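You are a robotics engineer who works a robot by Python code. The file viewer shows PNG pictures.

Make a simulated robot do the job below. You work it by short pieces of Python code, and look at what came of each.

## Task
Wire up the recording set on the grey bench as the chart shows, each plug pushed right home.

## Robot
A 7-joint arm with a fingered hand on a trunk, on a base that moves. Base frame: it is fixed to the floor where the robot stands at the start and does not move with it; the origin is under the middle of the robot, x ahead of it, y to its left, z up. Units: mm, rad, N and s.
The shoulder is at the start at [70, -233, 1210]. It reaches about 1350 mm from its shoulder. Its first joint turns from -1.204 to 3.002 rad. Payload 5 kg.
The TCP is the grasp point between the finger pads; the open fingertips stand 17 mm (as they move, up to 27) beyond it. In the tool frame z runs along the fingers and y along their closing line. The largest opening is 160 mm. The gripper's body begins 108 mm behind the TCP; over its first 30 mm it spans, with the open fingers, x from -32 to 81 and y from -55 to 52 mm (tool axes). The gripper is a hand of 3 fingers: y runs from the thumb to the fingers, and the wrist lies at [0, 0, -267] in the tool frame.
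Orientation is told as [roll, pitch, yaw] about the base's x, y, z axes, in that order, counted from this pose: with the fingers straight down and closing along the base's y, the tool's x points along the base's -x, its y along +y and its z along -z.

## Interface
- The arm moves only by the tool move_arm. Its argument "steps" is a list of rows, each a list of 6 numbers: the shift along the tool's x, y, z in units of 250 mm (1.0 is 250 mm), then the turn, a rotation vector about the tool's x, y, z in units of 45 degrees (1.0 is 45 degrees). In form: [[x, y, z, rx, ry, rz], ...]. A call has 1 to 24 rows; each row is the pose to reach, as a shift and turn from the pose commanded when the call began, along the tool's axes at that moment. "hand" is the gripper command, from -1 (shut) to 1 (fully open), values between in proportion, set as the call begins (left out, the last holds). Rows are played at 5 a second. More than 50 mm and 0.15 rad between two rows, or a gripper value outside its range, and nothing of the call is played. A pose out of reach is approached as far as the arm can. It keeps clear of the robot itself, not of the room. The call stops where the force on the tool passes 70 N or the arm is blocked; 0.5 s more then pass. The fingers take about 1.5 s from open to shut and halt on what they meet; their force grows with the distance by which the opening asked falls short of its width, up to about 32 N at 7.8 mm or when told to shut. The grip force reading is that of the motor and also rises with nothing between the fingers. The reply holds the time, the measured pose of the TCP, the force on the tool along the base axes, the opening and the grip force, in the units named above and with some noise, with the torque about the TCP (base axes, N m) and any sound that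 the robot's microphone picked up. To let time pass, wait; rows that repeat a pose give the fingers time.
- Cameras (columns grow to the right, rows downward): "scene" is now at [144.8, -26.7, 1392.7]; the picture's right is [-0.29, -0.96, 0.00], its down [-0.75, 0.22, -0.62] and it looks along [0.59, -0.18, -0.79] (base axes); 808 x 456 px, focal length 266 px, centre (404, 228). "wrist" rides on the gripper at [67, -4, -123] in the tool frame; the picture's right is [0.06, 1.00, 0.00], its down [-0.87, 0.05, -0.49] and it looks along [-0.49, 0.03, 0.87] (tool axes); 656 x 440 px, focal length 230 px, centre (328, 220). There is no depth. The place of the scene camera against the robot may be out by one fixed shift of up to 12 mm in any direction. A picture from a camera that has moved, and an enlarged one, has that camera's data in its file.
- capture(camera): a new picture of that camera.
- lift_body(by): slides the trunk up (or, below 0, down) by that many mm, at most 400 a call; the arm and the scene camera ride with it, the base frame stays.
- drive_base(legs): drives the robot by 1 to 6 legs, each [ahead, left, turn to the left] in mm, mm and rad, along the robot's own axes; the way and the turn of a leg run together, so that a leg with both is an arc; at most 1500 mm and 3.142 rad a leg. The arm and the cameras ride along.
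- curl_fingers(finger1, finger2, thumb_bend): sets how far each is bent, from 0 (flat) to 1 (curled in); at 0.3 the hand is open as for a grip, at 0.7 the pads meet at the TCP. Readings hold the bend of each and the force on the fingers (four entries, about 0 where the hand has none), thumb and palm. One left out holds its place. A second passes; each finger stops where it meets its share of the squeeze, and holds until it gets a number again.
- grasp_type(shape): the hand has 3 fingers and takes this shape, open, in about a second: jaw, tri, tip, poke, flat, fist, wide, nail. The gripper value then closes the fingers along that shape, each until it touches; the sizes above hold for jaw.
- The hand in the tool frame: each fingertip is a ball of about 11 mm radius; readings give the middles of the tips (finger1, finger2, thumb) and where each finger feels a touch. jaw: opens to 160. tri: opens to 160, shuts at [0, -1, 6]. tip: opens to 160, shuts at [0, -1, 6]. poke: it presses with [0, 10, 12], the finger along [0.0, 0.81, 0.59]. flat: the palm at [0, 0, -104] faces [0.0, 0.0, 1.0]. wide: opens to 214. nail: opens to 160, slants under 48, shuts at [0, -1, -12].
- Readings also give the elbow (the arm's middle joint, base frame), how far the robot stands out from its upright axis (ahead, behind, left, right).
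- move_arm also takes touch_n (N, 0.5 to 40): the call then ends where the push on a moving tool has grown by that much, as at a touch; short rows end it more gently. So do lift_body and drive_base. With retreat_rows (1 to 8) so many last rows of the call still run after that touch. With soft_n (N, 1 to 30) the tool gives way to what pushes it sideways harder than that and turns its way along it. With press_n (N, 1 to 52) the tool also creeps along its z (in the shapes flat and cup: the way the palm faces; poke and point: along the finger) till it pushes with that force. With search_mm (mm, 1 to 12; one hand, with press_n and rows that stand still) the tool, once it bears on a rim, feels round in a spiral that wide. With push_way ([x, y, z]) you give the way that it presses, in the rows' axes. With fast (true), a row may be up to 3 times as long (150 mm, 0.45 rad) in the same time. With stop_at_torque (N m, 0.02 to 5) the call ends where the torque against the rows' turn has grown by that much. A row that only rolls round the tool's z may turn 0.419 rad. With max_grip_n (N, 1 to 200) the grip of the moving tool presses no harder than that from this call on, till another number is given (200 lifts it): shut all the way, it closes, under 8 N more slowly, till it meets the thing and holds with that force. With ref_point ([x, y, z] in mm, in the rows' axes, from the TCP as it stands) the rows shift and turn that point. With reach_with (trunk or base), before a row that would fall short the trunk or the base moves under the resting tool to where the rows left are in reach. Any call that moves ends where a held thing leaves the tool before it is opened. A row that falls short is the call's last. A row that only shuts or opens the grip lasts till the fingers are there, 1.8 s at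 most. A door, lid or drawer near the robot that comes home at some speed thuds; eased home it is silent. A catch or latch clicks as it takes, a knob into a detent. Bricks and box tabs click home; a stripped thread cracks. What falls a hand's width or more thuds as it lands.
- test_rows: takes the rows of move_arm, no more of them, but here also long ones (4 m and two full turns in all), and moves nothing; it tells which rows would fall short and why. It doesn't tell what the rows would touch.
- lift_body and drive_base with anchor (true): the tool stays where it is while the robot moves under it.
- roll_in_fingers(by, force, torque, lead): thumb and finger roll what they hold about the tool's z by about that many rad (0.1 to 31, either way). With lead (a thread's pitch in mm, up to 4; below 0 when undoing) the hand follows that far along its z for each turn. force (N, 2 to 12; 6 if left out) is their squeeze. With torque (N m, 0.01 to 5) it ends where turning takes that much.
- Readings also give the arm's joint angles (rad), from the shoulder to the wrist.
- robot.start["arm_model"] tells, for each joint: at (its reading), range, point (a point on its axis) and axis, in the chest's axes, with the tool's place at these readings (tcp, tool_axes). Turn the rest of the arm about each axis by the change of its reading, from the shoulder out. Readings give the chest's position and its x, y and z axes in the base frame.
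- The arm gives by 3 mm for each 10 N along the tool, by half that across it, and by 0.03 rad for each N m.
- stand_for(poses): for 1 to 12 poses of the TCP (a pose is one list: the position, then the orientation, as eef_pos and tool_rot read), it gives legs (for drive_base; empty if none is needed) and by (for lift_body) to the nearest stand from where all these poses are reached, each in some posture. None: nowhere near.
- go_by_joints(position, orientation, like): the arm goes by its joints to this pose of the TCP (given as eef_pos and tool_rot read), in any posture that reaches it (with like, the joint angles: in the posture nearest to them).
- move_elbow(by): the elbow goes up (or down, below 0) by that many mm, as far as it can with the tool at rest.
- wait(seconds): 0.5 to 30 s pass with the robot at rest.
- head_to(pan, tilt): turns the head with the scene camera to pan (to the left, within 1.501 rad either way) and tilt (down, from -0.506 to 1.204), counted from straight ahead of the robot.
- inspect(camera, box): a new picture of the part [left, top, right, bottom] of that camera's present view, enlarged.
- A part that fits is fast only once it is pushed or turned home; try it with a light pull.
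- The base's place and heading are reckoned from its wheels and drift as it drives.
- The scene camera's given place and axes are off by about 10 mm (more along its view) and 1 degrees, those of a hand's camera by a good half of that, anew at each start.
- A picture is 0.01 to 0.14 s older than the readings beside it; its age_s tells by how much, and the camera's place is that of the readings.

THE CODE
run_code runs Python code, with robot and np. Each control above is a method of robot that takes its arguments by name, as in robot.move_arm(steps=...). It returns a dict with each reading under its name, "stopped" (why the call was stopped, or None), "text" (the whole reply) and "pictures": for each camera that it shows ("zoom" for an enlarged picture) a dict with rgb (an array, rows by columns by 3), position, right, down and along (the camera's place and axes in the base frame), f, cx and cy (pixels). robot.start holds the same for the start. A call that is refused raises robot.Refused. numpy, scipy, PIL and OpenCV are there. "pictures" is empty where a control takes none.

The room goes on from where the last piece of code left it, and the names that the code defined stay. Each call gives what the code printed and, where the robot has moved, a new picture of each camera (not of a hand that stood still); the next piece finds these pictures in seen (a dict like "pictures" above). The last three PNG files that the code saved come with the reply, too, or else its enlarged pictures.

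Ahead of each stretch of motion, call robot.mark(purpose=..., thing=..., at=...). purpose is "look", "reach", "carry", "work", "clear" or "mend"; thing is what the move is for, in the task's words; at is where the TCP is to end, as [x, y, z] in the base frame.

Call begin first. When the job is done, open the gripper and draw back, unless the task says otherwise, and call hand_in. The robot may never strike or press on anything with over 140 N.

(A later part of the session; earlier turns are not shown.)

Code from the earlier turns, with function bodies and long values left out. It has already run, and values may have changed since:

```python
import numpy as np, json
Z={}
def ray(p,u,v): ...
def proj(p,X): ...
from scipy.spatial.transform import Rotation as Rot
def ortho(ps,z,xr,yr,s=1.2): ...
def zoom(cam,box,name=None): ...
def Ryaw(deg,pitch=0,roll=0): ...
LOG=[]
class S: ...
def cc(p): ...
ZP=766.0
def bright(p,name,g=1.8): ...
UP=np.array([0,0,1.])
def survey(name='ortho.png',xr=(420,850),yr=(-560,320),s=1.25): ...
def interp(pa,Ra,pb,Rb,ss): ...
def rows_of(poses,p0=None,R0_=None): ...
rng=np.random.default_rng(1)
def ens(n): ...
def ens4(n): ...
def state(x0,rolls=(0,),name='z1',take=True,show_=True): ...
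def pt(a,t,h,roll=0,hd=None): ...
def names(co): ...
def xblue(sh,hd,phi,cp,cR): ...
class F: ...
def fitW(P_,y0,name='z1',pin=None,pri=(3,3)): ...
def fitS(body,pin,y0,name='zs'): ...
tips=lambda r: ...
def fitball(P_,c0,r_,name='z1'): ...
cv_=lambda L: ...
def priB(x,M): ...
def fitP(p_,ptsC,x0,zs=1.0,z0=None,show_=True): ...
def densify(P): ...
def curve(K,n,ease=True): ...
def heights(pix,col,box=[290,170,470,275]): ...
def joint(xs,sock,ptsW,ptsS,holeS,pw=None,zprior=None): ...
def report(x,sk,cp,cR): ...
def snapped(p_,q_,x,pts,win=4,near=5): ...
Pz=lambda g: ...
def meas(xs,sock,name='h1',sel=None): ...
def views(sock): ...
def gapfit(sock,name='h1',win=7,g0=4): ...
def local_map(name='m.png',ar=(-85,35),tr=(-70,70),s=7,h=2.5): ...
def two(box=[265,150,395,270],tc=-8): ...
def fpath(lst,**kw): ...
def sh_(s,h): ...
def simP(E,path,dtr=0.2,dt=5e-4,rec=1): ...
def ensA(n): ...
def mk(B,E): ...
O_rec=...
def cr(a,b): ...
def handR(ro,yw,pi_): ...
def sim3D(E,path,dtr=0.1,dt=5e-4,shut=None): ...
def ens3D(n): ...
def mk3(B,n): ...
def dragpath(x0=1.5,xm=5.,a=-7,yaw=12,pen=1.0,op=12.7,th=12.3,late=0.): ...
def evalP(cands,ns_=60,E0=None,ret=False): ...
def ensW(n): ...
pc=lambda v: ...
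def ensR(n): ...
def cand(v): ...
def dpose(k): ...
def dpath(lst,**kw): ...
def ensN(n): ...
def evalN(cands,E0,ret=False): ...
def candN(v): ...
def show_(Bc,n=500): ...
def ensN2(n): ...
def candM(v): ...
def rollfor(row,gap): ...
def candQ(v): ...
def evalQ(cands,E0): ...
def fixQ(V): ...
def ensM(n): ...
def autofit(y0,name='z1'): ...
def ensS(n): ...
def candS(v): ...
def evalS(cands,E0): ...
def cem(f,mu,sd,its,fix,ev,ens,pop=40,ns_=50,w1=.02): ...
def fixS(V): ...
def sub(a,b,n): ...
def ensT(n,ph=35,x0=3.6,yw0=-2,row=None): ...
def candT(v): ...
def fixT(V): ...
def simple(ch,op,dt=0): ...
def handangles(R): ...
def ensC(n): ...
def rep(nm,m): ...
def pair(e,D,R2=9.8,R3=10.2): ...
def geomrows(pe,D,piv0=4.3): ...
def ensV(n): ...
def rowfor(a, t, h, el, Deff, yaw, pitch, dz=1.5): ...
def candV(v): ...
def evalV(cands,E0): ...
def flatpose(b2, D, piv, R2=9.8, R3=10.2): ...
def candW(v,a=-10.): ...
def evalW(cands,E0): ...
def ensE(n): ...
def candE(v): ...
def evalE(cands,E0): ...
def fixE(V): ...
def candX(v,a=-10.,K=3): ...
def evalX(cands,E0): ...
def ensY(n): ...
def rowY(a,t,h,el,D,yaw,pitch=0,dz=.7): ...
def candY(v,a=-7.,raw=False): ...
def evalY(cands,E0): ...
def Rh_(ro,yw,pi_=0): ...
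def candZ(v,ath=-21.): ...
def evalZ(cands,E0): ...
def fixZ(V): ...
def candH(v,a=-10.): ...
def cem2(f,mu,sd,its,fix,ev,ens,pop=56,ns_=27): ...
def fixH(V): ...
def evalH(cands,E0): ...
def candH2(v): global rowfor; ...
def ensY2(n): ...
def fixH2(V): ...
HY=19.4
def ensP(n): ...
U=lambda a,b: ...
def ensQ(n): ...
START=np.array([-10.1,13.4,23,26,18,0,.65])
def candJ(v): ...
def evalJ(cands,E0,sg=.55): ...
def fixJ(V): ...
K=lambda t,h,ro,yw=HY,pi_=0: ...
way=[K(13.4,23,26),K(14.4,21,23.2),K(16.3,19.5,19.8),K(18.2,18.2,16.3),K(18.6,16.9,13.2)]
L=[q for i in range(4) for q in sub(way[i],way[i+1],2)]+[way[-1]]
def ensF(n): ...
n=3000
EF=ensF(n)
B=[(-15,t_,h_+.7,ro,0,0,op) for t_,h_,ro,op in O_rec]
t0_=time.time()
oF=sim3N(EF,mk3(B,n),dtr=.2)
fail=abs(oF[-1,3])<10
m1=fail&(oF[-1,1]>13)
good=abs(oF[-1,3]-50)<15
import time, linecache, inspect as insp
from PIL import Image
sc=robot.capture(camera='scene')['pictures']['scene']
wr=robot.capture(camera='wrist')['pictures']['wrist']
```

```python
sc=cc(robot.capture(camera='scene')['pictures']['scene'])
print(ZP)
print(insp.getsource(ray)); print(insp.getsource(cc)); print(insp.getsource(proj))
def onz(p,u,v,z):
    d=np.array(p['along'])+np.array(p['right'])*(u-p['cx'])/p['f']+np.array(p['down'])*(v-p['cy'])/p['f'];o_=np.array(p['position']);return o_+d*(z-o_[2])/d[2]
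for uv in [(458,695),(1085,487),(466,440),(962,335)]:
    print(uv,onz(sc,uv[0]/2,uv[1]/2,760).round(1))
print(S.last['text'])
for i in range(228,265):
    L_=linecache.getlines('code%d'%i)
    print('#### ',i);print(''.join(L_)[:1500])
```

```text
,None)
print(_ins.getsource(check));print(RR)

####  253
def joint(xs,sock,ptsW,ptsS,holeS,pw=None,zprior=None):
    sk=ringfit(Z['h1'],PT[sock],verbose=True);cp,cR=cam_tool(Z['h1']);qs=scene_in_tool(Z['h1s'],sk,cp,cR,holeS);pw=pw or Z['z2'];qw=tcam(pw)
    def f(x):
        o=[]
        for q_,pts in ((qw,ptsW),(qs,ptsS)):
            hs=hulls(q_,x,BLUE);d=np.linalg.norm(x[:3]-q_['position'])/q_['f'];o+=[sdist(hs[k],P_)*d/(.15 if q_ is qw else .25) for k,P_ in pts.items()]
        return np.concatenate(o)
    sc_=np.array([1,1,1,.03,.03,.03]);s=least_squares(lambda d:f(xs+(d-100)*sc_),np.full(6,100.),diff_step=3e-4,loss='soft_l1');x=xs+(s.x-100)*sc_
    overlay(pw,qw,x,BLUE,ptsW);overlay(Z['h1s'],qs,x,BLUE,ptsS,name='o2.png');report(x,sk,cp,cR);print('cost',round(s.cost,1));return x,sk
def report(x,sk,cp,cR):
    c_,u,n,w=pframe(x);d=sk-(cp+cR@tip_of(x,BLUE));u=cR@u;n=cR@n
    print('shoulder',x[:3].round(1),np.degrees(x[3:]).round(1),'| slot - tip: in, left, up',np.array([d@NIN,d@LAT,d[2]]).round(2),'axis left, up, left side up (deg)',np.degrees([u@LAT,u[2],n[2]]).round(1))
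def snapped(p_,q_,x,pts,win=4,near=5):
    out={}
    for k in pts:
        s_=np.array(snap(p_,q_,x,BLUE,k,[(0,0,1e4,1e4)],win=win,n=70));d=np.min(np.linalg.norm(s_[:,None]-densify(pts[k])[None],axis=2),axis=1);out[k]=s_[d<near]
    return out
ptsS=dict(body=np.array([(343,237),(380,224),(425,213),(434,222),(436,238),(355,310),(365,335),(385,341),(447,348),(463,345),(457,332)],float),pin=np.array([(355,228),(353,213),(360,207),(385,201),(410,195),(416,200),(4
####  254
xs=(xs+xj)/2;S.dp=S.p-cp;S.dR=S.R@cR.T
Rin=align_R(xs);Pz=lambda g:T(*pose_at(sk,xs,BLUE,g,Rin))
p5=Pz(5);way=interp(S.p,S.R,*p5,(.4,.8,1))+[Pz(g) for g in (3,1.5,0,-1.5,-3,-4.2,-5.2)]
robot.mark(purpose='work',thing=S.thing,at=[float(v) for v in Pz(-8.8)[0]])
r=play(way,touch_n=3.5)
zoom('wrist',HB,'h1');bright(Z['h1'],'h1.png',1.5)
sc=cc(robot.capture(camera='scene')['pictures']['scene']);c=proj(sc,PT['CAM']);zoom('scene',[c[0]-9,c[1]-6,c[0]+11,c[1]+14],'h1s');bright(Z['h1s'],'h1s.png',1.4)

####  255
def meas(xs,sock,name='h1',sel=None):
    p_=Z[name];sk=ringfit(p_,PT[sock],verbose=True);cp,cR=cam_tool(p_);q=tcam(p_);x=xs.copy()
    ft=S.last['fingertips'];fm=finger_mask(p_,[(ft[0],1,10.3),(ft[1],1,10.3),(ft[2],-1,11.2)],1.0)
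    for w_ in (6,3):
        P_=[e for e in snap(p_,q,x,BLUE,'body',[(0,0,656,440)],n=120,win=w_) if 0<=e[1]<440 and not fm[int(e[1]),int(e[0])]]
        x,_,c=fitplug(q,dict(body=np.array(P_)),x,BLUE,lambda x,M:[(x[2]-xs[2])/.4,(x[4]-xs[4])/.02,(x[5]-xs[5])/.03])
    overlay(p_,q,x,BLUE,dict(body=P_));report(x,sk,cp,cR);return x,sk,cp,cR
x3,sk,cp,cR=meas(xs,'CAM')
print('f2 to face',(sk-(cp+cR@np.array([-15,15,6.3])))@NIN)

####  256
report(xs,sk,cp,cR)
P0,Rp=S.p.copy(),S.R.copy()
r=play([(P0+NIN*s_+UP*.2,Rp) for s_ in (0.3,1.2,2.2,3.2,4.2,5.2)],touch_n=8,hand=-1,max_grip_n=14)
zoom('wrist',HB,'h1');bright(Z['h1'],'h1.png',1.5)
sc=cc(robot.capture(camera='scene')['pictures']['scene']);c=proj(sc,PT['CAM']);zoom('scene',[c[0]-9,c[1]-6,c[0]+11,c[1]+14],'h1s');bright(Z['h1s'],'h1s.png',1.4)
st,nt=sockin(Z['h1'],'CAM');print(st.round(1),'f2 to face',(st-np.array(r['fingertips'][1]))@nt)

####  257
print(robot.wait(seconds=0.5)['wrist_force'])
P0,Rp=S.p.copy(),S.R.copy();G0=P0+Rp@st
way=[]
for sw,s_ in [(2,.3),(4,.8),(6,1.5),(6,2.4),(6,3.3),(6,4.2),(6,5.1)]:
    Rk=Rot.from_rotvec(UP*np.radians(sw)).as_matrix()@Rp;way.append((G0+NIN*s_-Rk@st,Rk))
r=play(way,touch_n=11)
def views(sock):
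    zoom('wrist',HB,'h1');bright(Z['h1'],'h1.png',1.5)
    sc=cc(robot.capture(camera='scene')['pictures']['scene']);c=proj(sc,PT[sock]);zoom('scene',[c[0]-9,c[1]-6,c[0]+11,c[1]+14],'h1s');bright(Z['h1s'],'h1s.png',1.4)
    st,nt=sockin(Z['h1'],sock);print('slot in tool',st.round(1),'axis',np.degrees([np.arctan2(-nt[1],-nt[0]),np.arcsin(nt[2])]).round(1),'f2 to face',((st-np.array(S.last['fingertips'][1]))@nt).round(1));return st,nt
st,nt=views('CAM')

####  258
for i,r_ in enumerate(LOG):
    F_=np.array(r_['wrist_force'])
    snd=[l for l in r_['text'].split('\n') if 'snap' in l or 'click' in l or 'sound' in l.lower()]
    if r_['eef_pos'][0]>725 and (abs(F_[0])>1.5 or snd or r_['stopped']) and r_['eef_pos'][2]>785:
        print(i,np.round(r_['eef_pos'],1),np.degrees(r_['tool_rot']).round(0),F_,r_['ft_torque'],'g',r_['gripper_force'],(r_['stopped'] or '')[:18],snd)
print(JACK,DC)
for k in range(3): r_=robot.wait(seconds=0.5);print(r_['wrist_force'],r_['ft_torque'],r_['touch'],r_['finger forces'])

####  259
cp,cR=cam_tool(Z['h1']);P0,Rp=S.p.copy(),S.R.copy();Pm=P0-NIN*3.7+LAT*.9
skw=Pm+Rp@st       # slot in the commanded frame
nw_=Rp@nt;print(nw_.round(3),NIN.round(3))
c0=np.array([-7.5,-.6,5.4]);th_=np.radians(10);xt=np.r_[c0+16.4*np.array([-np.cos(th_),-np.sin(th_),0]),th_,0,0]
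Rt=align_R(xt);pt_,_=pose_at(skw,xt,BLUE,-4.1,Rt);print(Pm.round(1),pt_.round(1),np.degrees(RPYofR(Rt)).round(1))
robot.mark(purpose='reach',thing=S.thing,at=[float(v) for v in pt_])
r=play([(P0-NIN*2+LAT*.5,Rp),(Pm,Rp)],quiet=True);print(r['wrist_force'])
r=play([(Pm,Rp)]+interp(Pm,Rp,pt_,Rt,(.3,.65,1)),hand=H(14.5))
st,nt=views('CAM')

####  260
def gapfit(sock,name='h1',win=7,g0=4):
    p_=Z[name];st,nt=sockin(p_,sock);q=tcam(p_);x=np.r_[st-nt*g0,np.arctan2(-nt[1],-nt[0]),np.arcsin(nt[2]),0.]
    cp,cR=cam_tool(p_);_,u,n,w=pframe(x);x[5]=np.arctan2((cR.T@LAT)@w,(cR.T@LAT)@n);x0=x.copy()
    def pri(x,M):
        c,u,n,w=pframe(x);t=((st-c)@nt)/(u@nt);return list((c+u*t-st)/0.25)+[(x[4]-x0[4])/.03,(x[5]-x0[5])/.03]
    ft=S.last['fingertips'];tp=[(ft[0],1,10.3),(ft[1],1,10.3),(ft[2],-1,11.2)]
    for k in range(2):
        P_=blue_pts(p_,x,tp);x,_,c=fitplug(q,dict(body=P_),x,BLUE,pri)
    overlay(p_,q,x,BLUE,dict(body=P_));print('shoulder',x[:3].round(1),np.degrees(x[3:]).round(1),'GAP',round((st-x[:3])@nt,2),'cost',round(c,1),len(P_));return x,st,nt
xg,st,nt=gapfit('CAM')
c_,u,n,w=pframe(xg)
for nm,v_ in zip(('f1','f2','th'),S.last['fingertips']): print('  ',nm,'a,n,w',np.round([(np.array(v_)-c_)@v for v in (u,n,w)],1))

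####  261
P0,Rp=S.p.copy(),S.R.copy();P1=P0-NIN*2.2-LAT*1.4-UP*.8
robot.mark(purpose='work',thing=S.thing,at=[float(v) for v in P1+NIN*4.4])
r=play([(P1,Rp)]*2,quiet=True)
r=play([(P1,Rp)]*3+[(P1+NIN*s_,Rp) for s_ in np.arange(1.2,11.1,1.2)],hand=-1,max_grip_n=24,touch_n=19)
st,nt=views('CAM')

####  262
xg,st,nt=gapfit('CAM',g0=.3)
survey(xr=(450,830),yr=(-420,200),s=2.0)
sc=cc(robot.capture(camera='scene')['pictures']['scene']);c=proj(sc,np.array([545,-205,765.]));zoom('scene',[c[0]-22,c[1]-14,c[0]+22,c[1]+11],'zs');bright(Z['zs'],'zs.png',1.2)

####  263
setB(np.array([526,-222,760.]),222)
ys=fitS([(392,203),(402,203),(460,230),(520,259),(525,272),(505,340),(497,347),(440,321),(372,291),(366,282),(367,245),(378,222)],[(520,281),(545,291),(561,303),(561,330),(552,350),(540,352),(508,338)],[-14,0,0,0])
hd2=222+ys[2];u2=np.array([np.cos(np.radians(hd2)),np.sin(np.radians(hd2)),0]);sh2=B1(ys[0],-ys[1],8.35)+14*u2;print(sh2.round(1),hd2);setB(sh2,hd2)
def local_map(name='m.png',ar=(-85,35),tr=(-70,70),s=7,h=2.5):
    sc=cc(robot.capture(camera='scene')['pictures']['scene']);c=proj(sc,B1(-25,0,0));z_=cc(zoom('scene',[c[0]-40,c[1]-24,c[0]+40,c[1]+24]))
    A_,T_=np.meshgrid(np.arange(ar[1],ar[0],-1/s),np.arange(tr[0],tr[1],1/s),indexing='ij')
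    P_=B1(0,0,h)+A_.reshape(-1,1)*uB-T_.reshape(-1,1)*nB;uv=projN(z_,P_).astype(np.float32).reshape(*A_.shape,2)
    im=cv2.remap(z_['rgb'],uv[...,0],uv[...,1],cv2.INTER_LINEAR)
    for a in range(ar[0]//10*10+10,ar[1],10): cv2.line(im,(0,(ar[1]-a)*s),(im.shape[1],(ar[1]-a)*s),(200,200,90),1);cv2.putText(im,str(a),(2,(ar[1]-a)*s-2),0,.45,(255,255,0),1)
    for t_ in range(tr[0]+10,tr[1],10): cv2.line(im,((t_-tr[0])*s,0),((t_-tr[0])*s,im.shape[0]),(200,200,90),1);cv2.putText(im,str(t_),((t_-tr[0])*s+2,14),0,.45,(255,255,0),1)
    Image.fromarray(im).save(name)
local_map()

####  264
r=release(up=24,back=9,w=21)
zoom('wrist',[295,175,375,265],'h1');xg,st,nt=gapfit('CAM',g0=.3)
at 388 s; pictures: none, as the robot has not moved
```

```python
print(ZP)
for uv in [(458,695),(1085,487),(466,440),(962,335)]:
    print(uv,onz(sc,uv[0]/2,uv[1]/2,760).round(1))
print(S.last['text'])
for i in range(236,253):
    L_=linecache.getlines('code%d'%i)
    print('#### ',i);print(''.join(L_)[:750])
```

```text
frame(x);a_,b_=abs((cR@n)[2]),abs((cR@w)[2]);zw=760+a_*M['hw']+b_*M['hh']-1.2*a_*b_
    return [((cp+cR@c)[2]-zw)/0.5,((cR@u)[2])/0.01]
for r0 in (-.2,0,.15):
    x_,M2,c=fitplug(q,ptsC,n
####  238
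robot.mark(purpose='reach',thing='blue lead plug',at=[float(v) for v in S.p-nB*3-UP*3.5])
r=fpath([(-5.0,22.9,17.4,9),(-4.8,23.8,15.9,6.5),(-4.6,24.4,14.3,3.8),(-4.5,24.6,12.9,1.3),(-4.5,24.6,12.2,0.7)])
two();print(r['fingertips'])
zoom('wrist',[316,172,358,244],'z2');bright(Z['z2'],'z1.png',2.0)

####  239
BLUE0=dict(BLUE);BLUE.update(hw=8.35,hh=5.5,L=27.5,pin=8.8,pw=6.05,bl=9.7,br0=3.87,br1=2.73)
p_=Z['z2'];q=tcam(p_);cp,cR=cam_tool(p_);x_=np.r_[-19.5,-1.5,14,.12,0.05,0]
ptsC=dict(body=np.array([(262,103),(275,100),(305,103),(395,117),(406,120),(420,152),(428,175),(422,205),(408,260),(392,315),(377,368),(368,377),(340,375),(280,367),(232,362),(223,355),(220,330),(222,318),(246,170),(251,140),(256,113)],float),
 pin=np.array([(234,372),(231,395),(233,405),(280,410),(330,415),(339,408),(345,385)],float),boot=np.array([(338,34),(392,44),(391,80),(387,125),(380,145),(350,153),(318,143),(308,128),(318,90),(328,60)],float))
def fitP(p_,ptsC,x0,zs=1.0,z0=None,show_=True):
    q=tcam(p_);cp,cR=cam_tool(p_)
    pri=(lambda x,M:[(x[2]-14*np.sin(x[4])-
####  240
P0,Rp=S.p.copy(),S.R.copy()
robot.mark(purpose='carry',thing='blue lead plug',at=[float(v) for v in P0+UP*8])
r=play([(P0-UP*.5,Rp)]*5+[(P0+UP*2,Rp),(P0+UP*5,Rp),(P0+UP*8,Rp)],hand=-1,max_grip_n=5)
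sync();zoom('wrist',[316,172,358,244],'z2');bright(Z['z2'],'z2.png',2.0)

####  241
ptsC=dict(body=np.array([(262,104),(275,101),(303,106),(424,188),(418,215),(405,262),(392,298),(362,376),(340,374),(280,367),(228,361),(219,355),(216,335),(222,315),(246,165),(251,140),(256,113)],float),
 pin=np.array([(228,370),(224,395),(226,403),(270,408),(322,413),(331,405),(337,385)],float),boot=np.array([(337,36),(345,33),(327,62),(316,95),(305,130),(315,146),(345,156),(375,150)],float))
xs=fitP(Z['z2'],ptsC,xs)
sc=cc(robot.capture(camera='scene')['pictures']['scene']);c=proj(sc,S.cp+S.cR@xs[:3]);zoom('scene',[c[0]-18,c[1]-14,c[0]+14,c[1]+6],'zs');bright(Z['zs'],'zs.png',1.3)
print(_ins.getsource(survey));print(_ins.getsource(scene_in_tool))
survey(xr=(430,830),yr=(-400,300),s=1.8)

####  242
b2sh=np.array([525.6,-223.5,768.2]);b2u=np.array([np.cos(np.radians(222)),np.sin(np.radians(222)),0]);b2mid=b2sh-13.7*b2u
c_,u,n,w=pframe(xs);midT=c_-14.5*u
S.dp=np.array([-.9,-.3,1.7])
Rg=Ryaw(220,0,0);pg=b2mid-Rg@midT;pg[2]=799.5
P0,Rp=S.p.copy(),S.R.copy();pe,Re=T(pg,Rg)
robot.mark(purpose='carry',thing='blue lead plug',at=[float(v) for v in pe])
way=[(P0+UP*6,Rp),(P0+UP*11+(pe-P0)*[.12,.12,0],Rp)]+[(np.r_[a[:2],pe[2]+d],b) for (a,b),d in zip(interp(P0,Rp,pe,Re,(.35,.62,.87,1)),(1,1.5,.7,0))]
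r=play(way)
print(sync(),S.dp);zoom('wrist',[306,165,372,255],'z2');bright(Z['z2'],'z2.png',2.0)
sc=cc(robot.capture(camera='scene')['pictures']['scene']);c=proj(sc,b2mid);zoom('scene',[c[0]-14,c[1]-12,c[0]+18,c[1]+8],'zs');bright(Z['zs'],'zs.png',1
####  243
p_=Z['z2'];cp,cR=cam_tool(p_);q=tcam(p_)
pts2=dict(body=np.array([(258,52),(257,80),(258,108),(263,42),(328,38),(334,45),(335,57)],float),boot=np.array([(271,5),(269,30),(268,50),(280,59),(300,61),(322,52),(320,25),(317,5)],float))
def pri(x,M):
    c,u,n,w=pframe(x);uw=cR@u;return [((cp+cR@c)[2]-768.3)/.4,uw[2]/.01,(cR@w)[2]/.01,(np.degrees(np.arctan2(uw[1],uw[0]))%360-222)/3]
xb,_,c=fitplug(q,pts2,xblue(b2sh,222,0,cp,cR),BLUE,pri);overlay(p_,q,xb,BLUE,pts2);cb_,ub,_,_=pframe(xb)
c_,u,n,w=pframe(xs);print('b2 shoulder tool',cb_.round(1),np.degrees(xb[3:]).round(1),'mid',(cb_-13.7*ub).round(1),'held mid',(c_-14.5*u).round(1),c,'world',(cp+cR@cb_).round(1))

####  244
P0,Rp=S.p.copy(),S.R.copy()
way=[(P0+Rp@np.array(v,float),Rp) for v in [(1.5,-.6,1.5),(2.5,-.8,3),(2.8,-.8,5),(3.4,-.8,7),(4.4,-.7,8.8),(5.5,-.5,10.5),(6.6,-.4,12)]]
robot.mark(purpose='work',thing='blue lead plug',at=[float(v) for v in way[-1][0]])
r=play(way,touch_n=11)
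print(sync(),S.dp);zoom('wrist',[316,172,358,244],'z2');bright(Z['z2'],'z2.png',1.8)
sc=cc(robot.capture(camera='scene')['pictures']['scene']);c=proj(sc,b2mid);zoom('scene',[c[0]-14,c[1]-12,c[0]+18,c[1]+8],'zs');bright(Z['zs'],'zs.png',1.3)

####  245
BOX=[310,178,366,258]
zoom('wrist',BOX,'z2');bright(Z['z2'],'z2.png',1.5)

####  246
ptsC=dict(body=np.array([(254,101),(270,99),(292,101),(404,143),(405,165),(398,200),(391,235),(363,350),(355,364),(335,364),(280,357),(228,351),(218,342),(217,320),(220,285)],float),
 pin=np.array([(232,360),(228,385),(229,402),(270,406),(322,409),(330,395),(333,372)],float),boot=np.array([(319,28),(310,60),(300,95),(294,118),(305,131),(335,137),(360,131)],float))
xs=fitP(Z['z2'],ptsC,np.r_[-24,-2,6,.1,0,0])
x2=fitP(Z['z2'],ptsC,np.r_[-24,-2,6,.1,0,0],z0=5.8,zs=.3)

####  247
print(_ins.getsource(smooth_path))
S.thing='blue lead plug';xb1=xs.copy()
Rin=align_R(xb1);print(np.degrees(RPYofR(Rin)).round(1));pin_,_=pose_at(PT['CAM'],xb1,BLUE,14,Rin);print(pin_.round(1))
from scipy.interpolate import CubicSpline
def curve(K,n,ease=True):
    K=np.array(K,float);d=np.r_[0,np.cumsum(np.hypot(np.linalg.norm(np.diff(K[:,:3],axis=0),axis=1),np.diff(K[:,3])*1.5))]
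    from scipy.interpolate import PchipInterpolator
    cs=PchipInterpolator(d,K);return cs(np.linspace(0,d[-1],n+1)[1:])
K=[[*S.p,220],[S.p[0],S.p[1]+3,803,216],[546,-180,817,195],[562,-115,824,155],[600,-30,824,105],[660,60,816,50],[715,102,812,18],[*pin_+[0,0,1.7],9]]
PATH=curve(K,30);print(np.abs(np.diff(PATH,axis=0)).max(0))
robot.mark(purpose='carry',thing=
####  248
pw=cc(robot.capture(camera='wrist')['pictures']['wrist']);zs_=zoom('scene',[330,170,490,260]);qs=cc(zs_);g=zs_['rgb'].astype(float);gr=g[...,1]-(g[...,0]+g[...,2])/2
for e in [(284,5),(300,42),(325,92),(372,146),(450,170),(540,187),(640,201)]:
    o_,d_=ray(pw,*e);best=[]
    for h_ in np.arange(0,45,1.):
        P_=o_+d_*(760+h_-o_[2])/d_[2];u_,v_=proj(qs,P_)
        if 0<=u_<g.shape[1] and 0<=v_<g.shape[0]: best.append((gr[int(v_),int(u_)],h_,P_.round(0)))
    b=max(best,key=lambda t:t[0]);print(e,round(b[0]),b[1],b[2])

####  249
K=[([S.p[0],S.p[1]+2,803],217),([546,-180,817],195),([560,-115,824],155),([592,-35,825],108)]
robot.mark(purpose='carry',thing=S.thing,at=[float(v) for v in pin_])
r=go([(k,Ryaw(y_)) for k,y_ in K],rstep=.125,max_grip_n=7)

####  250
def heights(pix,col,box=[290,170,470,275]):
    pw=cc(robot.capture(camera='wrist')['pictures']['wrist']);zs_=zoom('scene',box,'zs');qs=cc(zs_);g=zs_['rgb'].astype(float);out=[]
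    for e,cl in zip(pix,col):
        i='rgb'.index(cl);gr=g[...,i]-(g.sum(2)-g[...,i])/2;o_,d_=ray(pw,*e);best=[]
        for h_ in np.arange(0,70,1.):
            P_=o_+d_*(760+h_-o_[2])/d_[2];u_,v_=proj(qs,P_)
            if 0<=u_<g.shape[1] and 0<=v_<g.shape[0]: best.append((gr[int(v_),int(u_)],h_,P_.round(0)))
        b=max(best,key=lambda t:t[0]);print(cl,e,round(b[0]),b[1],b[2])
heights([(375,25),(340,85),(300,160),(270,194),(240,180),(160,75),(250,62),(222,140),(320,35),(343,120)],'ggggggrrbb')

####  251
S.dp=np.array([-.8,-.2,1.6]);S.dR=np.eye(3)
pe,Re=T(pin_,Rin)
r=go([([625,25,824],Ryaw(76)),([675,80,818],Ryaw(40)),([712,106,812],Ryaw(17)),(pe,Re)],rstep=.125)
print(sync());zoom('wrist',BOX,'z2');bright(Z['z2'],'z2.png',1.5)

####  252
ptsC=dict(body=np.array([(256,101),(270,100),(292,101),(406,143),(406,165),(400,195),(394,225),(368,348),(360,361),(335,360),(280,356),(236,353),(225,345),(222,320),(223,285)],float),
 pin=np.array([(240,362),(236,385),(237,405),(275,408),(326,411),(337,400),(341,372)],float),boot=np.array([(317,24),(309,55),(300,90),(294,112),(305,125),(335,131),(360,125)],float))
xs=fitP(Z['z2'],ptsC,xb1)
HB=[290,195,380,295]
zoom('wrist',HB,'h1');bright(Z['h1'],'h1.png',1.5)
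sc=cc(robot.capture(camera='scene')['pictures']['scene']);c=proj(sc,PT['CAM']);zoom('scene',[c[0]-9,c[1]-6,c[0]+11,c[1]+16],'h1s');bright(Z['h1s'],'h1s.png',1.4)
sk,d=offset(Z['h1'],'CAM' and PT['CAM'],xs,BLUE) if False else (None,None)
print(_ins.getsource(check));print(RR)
at 388 s; pictures: none, as the robot has not moved
```

```python
print(ZP)
for uv in [(458,695),(1085,487),(466,440),(962,335)]:
    print(uv,onz(sc,uv[0]/2,uv[1]/2,760).round(1))
print(S.last['text'])
print(robot.start['arm_model'])
zoom('scene',[220,230,560,400],'zs');bright(Z['zs'],'zs.png',1.1)
```

```text
766.0
(458, 695) [403.2 297.6 760. ]
(1085, 487) [ 447.5 -557.5  760. ]
(466, 440) [802.  321.8 760. ]
(962, 335) [ 813.1 -542.5  760. ]
t: 388.2
eef_pos: [525.0, -198.1, 781.3]
tool_rot: [0.223, -0.08, -2.165]
wrist_force: [-0.9, -0.6, 1.2]
ft_torque: [0.0, -0.02, 0.01]
width: 24.7
gripper_force: 1.8
shape: fingers
bend: [0.63, 0.69, 0.67]
finger forces: [0.1, 2.0, 0.0, 0.0, 1.5, 0.0]
fingertips: [[15.1, 23.4, 6.2], [-14.7, 14.3, 3.6], [0.5, -12.1, 0.8]]
touch: [-, [-12.0, 5.8, 6.5], [-3.8, -2.8, 4.4]]
joint angles: [1.963, 0.471, -2.285, 2.412, -1.183, -0.223, -2.316]
elbow: [553.8, -462.9, 1379.4]
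joints allow a turn about the tool's z of: [5.236, -0.698]
trunk travel left (down, up): [-597.0, 343.0]
robot x, y, heading: [-0.4, 1.5, -0.003]
stands out: [637.0, 280.0, 280.0, 562.0]
chest position: [5.3, -3.4, 1205.3]
chest axes: [[1.0, -0.0001, -0.0041], [0.0001, 1.0, 0.0033], [0.0041, -0.0033, 1.0]]
head pan, tilt: [-0.29, 0.899]
stopped in row 9: the held thing left the tool; the commanded pose is now the measured one
{'at': [2.01481, -0.17925, -1.62525, 1.50954, -1.46102, 0.44052, 1.70135], 'range': [[-1.15192, 2.96706], [-0.40143, 2.56563], [-2.56563, 2.56563], [0.03491, 2.51327], [-1.46608, 1.46608], [-2.00713, 2.00713], [-3.00197, 3.00197]], 'point': [[64.6, -145.1, 0.9], [64.6, -233.0, 0.9], [214.0, -203.0, 72.7], [557.4, -95.8, 235.7], [556.2, 329.2, 209.6], [596.7, 334.4, 124.7], [597.1, 334.4, 69.7]], 'axis': [[0.0, -1.0, 0.0002], [0.4335, -0.0001, -0.9011], [0.8867, 0.1783, 0.4266], [-0.4416, 0.0537, 0.8956], [0.8934, 0.1179, 0.4335], [-0.1302, 0.9915, -0.0013], [0.008, -0.0003, -1.0]], 'slides': [False, False, False, False, False, False, False], 'tcp': [598.8, 334.3, -142.1], 'tool_axes': [[-1.0, 0.0, -0.008], [0.0, 1.0, -0.0003], [0.008, -0.0003, -1.0]]}
at 388 s; pictures: zs.png
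```

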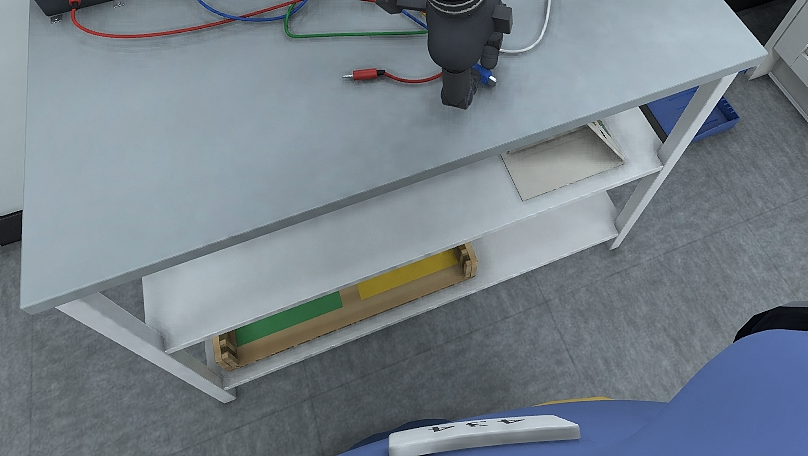

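```python
import os
print(len(LOG)); print([ (i,list(r_['pictures'].keys())) for i,r_ in enumerate(LOG) if r_.get('pictures')][:10])
print(sorted(os.listdir('.')))
for i,r_ in enumerate(LOG):
    print(i,r_['t'],np.round(r_['eef_pos']).astype(int),np.degrees(r_['tool_rot']).round(0).astype(int),round(r_['width']),(r_['stopped'] or '')[:12],end=' | ' if i%2==0 else '\n')
```

```text
, 'leads.png', 'leads2.png', 'left.png', 'm.png', 'mid.png', 'now.json', 'o1.png', 'o2.png', 'ortho.png', 'pics', 'printed.txt', 'right.png', 'sr.png', 'sv.png', 't1.png', 't2.png', 't3.png', 't4.png', 't5.png', 'tv.png', 'v1a.png', 'v1d.png', 'v1f.png', 'v2a.png', 'v2b.png', 'v2c.png', 'v3a.png', 'v3b.png', 'w.png', 'w1.png', 'w2.png', 'w3.png', 'x1.png', 'z1.png', 'z2.png', 'zs.png']
0 0.9 [ 608  335 1062] [0 0 0] 160  | 1 4.6 [650 -61 935] [0 0 0] 25 
2 5.5 [650 -61 935] [0 0 0] 152  | 3 8.3 [ 689 -387  869] [0 0 4] 24 
4 9.9 [ 730 -429  802] [0 0 6] 33  | 5 12.2 [ 734 -429  779] [0 0 6] 29 stopped in r
6 13.5 [ 734 -430  780] [0 0 6] 4  | 7 14.4 [ 734 -430  779] [0 0 6] 5 
8 15.7 [ 729 -424  787] [0 0 6] 0 stopped in r | 9 17.5 [ 731 -416  813] [0 0 6] 29 
10 18.4 [ 731 -416  812] [0 0 6] 160  | 11 20.3 [ 734 -415  796] [ 0  0 13] 58 
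12 20.9 [ 734 -415  796] [ 0  0 13] 52  | 13 23.4 [ 729 -413  765] [ 0  1 15] 50 stopped in r
14 24.9 [ 727 -409  761] [ 0  0 15] 22  | 15 26.7 [ 732 -408  759] [ 0  0 15] 23 
16 28.5 [ 733 -408  760] [ 0  0 15] 5  | 17 29.8 [ 732 -409  784] [ 0  0 15] 5 
18 31.9 [ 721 -330  810] [0 0 9] 1  | 19 34.0 [ 746 -161  799] [ 0 -3  0] 1 
20 45.2 [ 766 -161  798] [ 0 -3  0] 1 stopped in r | 21 47.2 [ 762 -162  792] [ 0 -4  6] 18 
22 49.0 [ 762 -162  793] [ 0 -4  7] 2  | 23 51.8 [ 768 -162  794] [ 0 -4  7] 2 stopped in r
24 54.8 [ 759 -163  818] [ 0 -4  7] 23  | 25 57.1 [ 647 -345  794] [ 0  1 23] 50 
26 59.2 [ 646 -349  764] [ 0  1 -5] 50  | 27 60.7 [ 649 -340  760] [ 0  1 -5] 21 
28 61.8 [ 636 -340  760] [0 0 4] 23  | 29 63.5 [ 636 -340  760] [0 0 4] 8 
30 65.8 [ 670 -299  800] [0 0 4] 2  | 31 68.2 [ 753 -213  798] [ 8  2 -3] 2 
32 71.2 [ 762 -212  798] [ 8  2 -3] 1 stopped in r | 33 88.3 [ 769 -211  801] [ 8  0 -2] 0 
34 91.2 [ 770 -213  800] [ 8 -1  7] 0 stopped in r | 35 93.2 [ 766 -210  796] [ 8 -1  7] 17 
36 94.7 [ 766 -212  795] [ 8 -1  7] 3  | 37 97.0 [ 773 -211  796] [ 8 -1  7] 2 
38 98.6 [ 752 -212  793] [ 8 -2 13] 16  | 39 100.1 [ 752 -212  793] [ 8 -2 13] 5 
40 103.3 [ 762 -212  792] [ 8 -2 14] 0  | 41 104.8 [ 751 -212  822] [ 3  0 10] 22 
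42 107.2 [ 740 -469  790] [  0   0 -18] 28  | 43 109.8 [ 737 -470  762] [  0   0 -19] 30 stopped in r
44 112.2 [ 735 -471  763] [  0   0 -19] 2  | 45 114.2 [ 743 -426  799] [0 0 0] 0 
46 115.7 [ 759 -394  800] [0 2 8] 0  | 47 117.6 [ 771 -393  800] [0 2 8] 0 
48 119.9 [ 781 -392  801] [0 2 7] 0  | 49 121.3 [ 759 -396  794] [ 0  2 14] 16 
50 124.2 [ 768 -397  794] [ 0  2 14] 2  | 51 125.8 [ 772 -396  796] [ 0  2 14] 2 
52 127.3 [ 757 -395  827] [0 0 2] 20  | 53 129.0 [ 679 -403  777] [  0   0 -27] 24 
54 131.5 [ 678 -402  760] [  0   0 -27] 24 stopped in r | 55 134.9 [ 678 -402  759] [  0   0 -27] 1 
56 136.8 [ 686 -407  758] [  0   0 -27] 18  | 57 138.6 [ 686 -408  758] [  0   0 -27] 4 
58 140.9 [ 721 -313  800] [0 0 0] 0  | 59 142.3 [ 759 -302  798] [ 0 -8  4] 0 
60 144.7 [ 771 -301  799] [ 0 -8  4] 0  | 61 146.6 [ 777 -302  799] [ 0 -8  4] 0 
62 148.0 [ 759 -302  830] [ 0 -3  0] 24  | 63 150.7 [668 -73 787] [  0   0 -58] 49 
64 152.3 [672 -73 766] [  0   0 -58] 49  | 65 153.8 [665 -77 761] [  0   0 -58] 21 
66 154.6 [666 -76 758] [  0   0 -58] 24  | 67 156.4 [666 -76 758] [  0   0 -58] 5 
68 161.3 [ 734 -487  804] [0 0 0] 1  | 69 163.0 [ 771 -487  800] [ 0  1 -1] 1 
70 167.2 [ 784 -486  800] [0 0 0] 0 stopped in r | 71 169.5 [ 762 -490  798] [ 0  0 14] 17 
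72 173.2 [ 780 -486  797] [ 0  1 14] 4  | 73 174.8 [ 777 -489  798] [ 0  1 13] 0 
74 177.2 [ 780 -488  795] [0 1 8] 20  | 75 178.9 [ 778 -487  793] [0 1 8] 4 
76 180.5 [ 779 -487  797] [0 1 8] 0  | 77 183.3 [ 785 -487  799] [0 2 7] 0 stopped in r
78 184.9 [ 768 -489  829] [0 0 3] 24  | 79 188.3 [727 -48 779] [ 0  0 -2] 24 
80 191.1 [732 -46 759] [ 0  0 -2] 25 stopped in r | 81 193.0 [732 -47 757] [ 0  0 -2] 7 
82 195.0 [ 738 -113  799] [-5 -2 -2] 2  | 83 196.1 [ 746 -116  800] [-5 -2 -6] 2 
84 198.8 [ 753 -114  800] [-5 -1 -7] 2  | 85 200.3 [ 755 -113  798] [-5 -1  2] 0 
86 201.2 [ 758 -113  798] [-5 -1  5] 0  | 87 203.5 [ 765 -111  798] [-5 -1  5] 0 
88 205.0 [ 751 -110  829] [-5 -1  5] 21  | 89 207.5 [ 643 -100  792] [-8  0 68] 66 
90 209.1 [647 -95 784] [-8  3 70] 66 stopped in r | 91 211.7 [ 666 -131  782] [-8  0 32] 66 
92 212.9 [ 641 -106  774] [ 0  0 30] 28  | 93 215.8 [642 -97 760] [ 4  1 46] 21 stopped in r
94 217.8 [641 -97 759] [ 4  1 46] 4  | 95 225.8 [680  94 806] [ 0  0 25] 0 stopped in r
96 227.1 [725  93 778] [ 0  0 40] 19  | 97 229.4 [727  91 759] [ 0  0 46] 19 
98 231.3 [726  91 759] [ 0  0 46] 5  | 99 234.8 [716 246 800] [ 0 -1 -1] 2 
100 235.8 [724 246 798] [ 0 -2 -1] 2  | 101 237.6 [731 246 796] [ 0 -2 -1] 2 
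102 238.9 [736 246 796] [ 0 -2  4] 2  | 103 241.3 [744 248 797] [ 0 -2  7] 0 
104 242.3 [741 247 800] [ 0 -2  7] 19  | 105 244.4 [671 164 843] [ 0  0 51] 20 
106 249.0 [ 514 -149  786] [   0    0 -149] 39  | 107 251.4 [ 507 -133  773] [   0   10 -148] 39 
108 252.4 [ 507 -140  792] [   2    6 -150] 39  | 109 253.4 [ 518 -188  798] [   5    0 -152] 63 
110 255.6 [ 520 -186  791] [   5    0 -152] 66 stopped in r | 111 257.9 [ 506 -164  786] [  10    0 -152] 65 
112 259.2 [ 516 -152  767] [   6    4 -149] 23  | 113 261.6 [ 501 -132  776] [  18    0 -149] 19 
114 263.9 [ 500 -132  769] [  18    0 -153] 18 stopped in r | 115 266.0 [ 504 -142  766] [  10    0 -153] 19 
116 267.3 [ 501 -135  805] [  10    0 -153] 19  | 117 270.3 [ 498 -126  796] [  16    0 -153] 34 
118 273.8 [ 499 -128  787] [  16    0 -154] 15 stopped in r | 119 275.5 [ 504 -139  784] [  12    0 -154] 14 
120 277.5 [ 507 -143  781] [   7    0 -154] 7 stopped in r | 121 279.5 [ 505 -141  802] [  -3    0 -154] 22 
122 281.0 [ 498 -132  792] [  20    0 -150] 14  | 123 282.3 [ 497 -132  788] [  20    0 -150] 14 stopped in r
124 284.6 [ 504 -142  784] [  16    0 -150] 14  | 125 286.7 [ 506 -143  779] [  -2    0 -150] 15 
126 288.2 [ 503 -124  791] [  19    0 -156] 15  | 127 290.4 [ 514 -143  799] [   4    0 -157] 14 
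128 292.0 [ 505 -114  792] [  20    0 -161] 14  | 129 293.2 [ 507 -119  789] [  20    0 -161] 16 
130 294.6 [ 507 -124  789] [  20    0 -161] 15  | 131 295.6 [ 512 -134  790] [   0    0 -160] 15 
132 297.9 [ 506 -156  792] [   0    0 -160] 15  | 133 299.1 [ 511 -171  790] [   0    0 -160] 15 
134 300.9 [ 494 -120  786] [  14    0 -142] 15  | 135 303.1 [ 510 -144  790] [  14    0 -143] 15 
136 304.7 [ 514 -151  788] [  14    0 -142] 15  | 137 310.4 [ 516 -151  791] [  14    0 -142] 15 
138 311.9 [ 511 -160  789] [  14    0 -142] 10  | 139 314.1 [ 517 -169  784] [  11    0 -142] 12 
140 315.4 [ 519 -173  781] [   1    0 -143] 12  | 141 317.6 [ 520 -172  788] [   1    0 -143] 12 
142 319.1 [ 538 -212  801] [   0    0 -140] 12  | 143 321.0 [ 544 -207  789] [   0    0 -140] 11 
144 324.9 [593 -35 824] [  0   0 108] 10  | 145 328.4 [732 112 807] [1 1 9] 7 
146 330.6 [749 111 809] [4 4 8] 7 stopped in r | 147 332.6 [752 110 810] [4 4 8] 7 stopped in r
148 334.7 [753 109 810] [ 5  4 14] 7  | 149 336.8 [754 108 810] [ 4  4 14] 7 
150 339.4 [748 112 810] [ 0  0 14] 16  | 151 340.2 [746 110 808] [ 0  0 14] 16 
152 343.6 [750 110 806] [ 0  0 14] 10 stopped in r | 153 345.1 [742 111 832] [ 0  0 14] 21 
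154 348.7 [602 -76 842] [  0   0 125] 13  | 155 351.9 [ 568 -235  797] [ -10    0 -137] 13 
156 353.3 [ 564 -232  788] [  -8    0 -137] 13  | 157 355.2 [ 550 -214  792] [  -8    0 -137] 13 
158 357.1 [ 540 -208  798] [   7    0 -144] 12  | 159 360.7 [ 534 -206  796] [   7    0 -144] 13 
160 362.5 [ 506 -147  785] [  14    0 -146] 13  | 161 364.7 [ 522 -170  789] [  14    0 -146] 13 
162 368.0 [ 527 -180  790] [  14    0 -146] 12  | 163 370.7 [ 510 -182  787] [  22   -5 -126] 13 
164 372.9 [ 520 -189  786] [  22    4 -129] 12  | 165 376.8 [ 522 -190  785] [  22    5 -126] 16 
166 377.9 [ 522 -190  785] [  21    5 -126] 16 stopped in r | 167 380.6 [ 523 -194  783] [  11    6 -126] 16 
168 382.1 [ 520 -187  788] [  25   -9 -126] 12  | 169 385.5 [ 522 -193  782] [  25   -9 -125] 21 
170 388.2 [ 525 -198  781] [  13   -5 -124] 25 stopped in r |
at 388 s; pictures: none, as the robot has not moved
```

```python
have=[i for i,r_ in enumerate(LOG) if r_.get('pictures')]
print(len(have),have[:20],have[-10:]); print(list(robot.start['pictures'].keys())); print(list(Z.keys()))
if have:
    print(LOG[have[-1]]['pictures'].keys())
```

```text
0 [] []
['scene', 'wrist']
['chart', 'left', 'mid', 'right', 'leads', 'leads2', 'w1', 'w2', 'w3', 'hand', 'hand2', 'hand3', 'gl', 'x1', 'b1', 'b2', 'b3', 't1', 't2', 't3', 't4', 't5', 'v1a', 'v1b', 'v1c', 'v1d', 'v1e', 'v1f', 'sill', 'sill2', 'sR', 'v2a', 'v2b', 'v2c', 'g1', 'g1s', 'v3a', 'v3b', 'g2', 'h1', 'h2', 'h3', 'h1s', 'w', 'h', 'sv', 'sr', 'z1', 'zs', 'z2']
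at 388 s; pictures: none, as the robot has not moved
```

```python
ps=[cc(robot.start['pictures']['scene'])]+[cc(Z[k]) for k in ('leads','leads2')]
Image.fromarray(ortho(ps,ZP,(420,850),(-560,320),1.6)).save('o1.png')
survey('o2.png',xr=(400,850),yr=(-560,320),s=1.6)
```

```text
at 388 s; pictures: o1.png, o2.png
```

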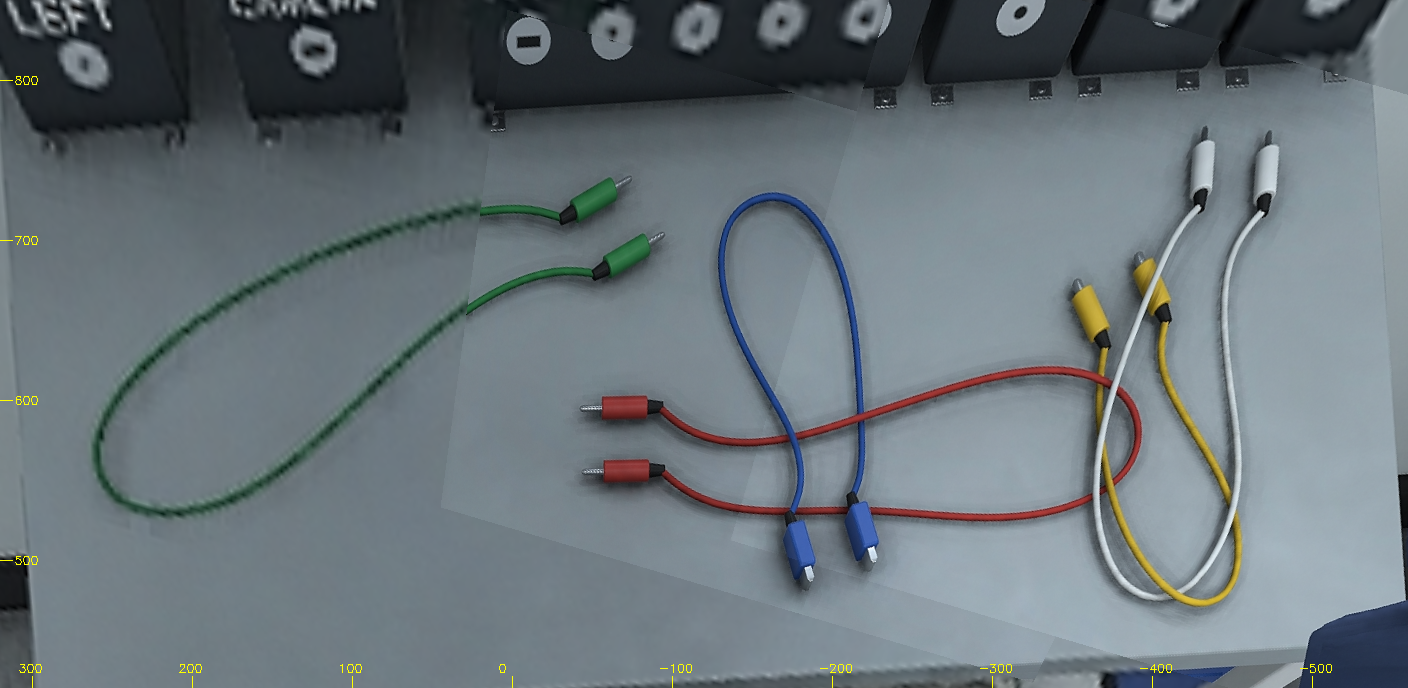

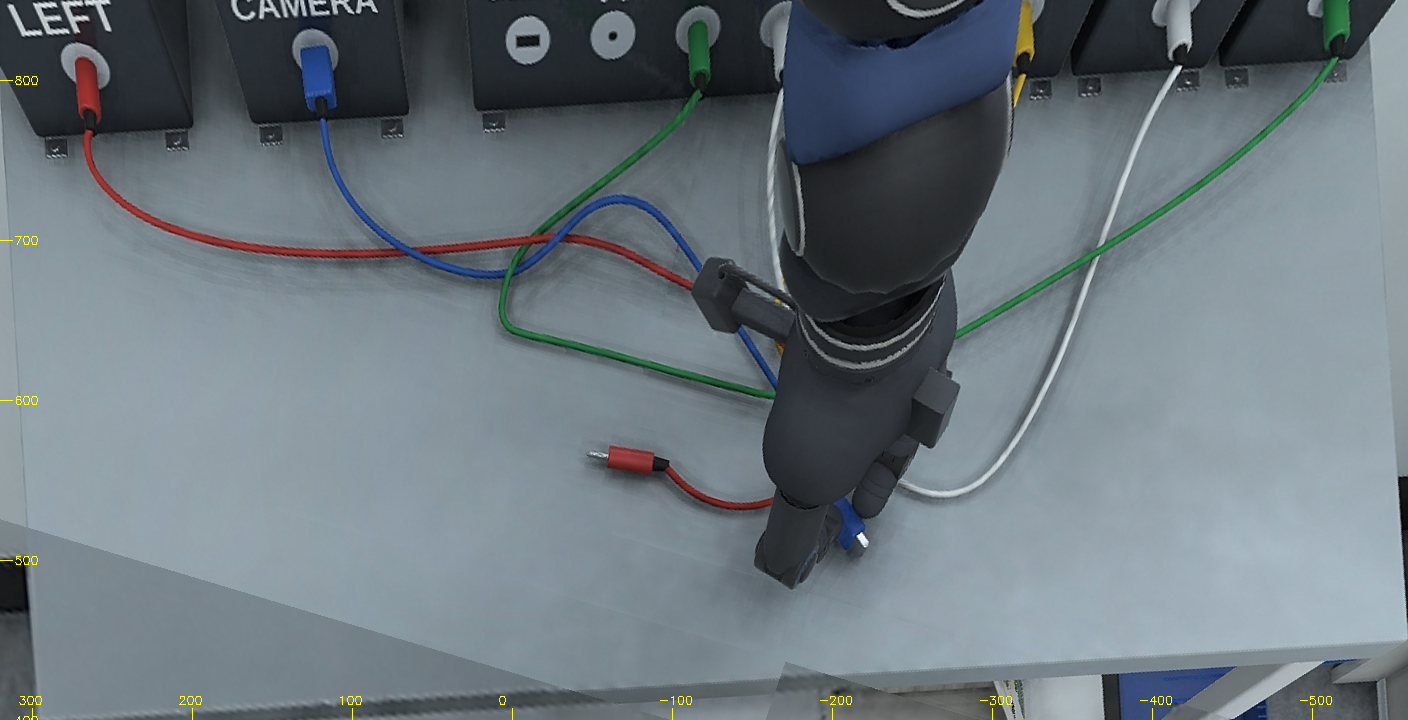

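```python
zoom('scene',[330,262,450,330],'zs');bright(Z['zs'],'zs.png',1.1)
```

```text
at 388 s; pictures: zs.png
```

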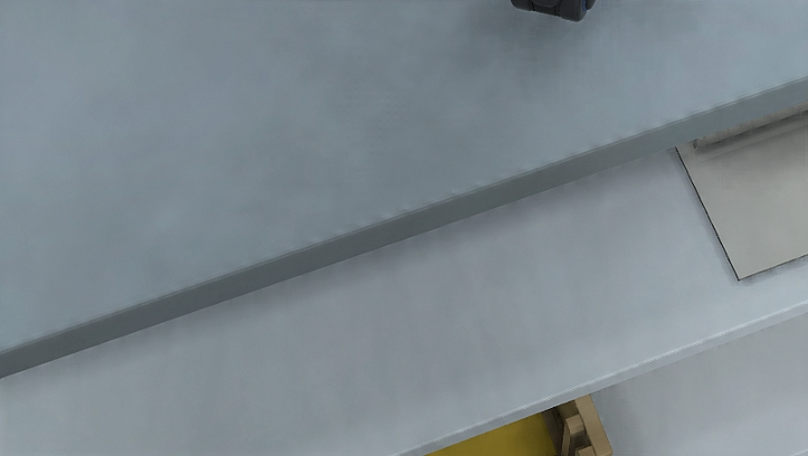

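```python
zs_=cc(Z['zs'])
e1=onz(zs_,2,353,760);e2=onz(zs_,806,77,760);print(e1.round(1),e2.round(1))
EDG=(e1,(e1-e2)/np.linalg.norm(e1-e2));eN=np.array([-EDG[1][1],EDG[1][0],0]);print('along',EDG[1].round(3),'out',eN.round(3))
def onface(p,u,v,off=0):
    d=np.array(p['along'])+np.array(p['right'])*(u-p['cx'])/p['f']+np.array(p['down'])*(v-p['cy'])/p['f'];o_=np.array(p['position']);return o_+d*((EDG[0]+eN*off-o_)@eN)/(d@eN)
print('underside',onface(zs_,2,376).round(1),onface(zs_,676,147).round(1));print('shelf front (if flush / 30 back)',onface(zs_,800,308).round(0),onface(zs_,800,308,-30).round(0))
def outd(p): return (np.array(p)-EDG[0])@eN
def Rhang(zhead,elev=0.,lean=0.):
    z=np.array([np.cos(np.radians(zhead))*np.cos(np.radians(elev)),np.sin(np.radians(zhead))*np.cos(np.radians(elev)),-np.sin(np.radians(elev))]);x=UP-z*(UP@z);x/=np.linalg.norm(x)
    return Rot.from_rotvec(z*np.radians(lean)).as_matrix()@np.array([x,np.cross(z,x),z]).T
def Rrel(hd,dl,yw=24):
    nb=np.array([np.sin(np.radians(hd)),-np.cos(np.radians(hd)),0]);return Rot.from_rotvec(-nb*np.radians(dl)).as_matrix()@Ryaw(hd+yw)
R1=Rrel(185,35);print(R1.round(2))
p1=np.array([375,-10,715.])
for zh in (75,55,35,10):
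    R2=Rhang(zh,10);p2=np.array([390,-5,680.])
    way=[(np.array([450,-70,800.]),Rrel(190,0)),(p1,R1),(p1+[-20,-30,0],R1)]+interp(p1+[-20,-30,0],R1,p2-R2[:,2]*40,R2,(.33,.66,1))+[(p2,R2)]
    t_=robot.test_rows(steps=rows_of(way));print(zh,t_['text'][:600])
```

```text
[413.4  69.3 760. ] [ 433.9 -256.2  760. ]
along [-0.063  0.998  0.   ] out [-0.998 -0.063  0.   ]
underside [413.1  73.5 740.2] [ 430.4 -201.1  736. ]
shelf front (if flush / 30 back) [ 436. -298.  477.] [ 468. -326.  378.]
[[ 0.71  0.41  0.57]
 [ 0.47 -0.88  0.05]
 [ 0.52  0.23 -0.82]]
75 would fall short: row 2, 3, 4, 5, 6, 7 (row 2: joint 4 at its end (1 is at the shoulder); short by 106.0 mm and 0.524 rad; another posture of the arm reaches the last pose; with reach_with the robot looks for a place from which the rows are in reach)
fingertips at the last pose, as now bent (base frame): [[415.0, -2.0, 693.0], [404.0, -6.0, 664.0], [378.0, 0.0, 679.0]]
55 would fall short: row 2, 3, 4, 5, 6, 7 (row 2: joint 4 at its end (1 is at the shoulder); short by 106.0 mm and 0.524 rad; another posture of the arm reaches the last pose; with reach_with the robot looks for a place from which the rows are in reach)
fingertips at the last pose, as now bent (base frame): [[414.0, -11.0, 693.0], [402.0, -11.0, 664.0], [380.0, 4.0, 679.0]]
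35 would fall short: row 2, 3, 4, 5, 6, 7 (row 2: joint 4 at its end (1 is at the shoulder); short by 106.0 mm and 0.524 rad; another posture of the arm reaches the last pose; with reach_with the robot looks for a place from which the rows are in reach)
fingertips at the last pose, as now bent (base frame): [[410.0, -19.0, 693.0], [399.0, -14.0, 664.0], [384.0, 7.0, 679.0]]
10 would fall short: row 2, 3, 4, 5, 6, 7 (row 2: joint 4 at its end (1 is at the shoulder); short by 106.0 mm and 0.524 rad; another posture of the arm reaches the last pose; with reach_with the robot looks for a place from which the rows are in reach)
fingertips at the last pose, as now bent (base frame): [[402.0, -26.0, 693.0], [393.0, -17.0, 664.0], [389.0, 8.0, 679.0]]
at 388 s; pictures: scene, wrist
```

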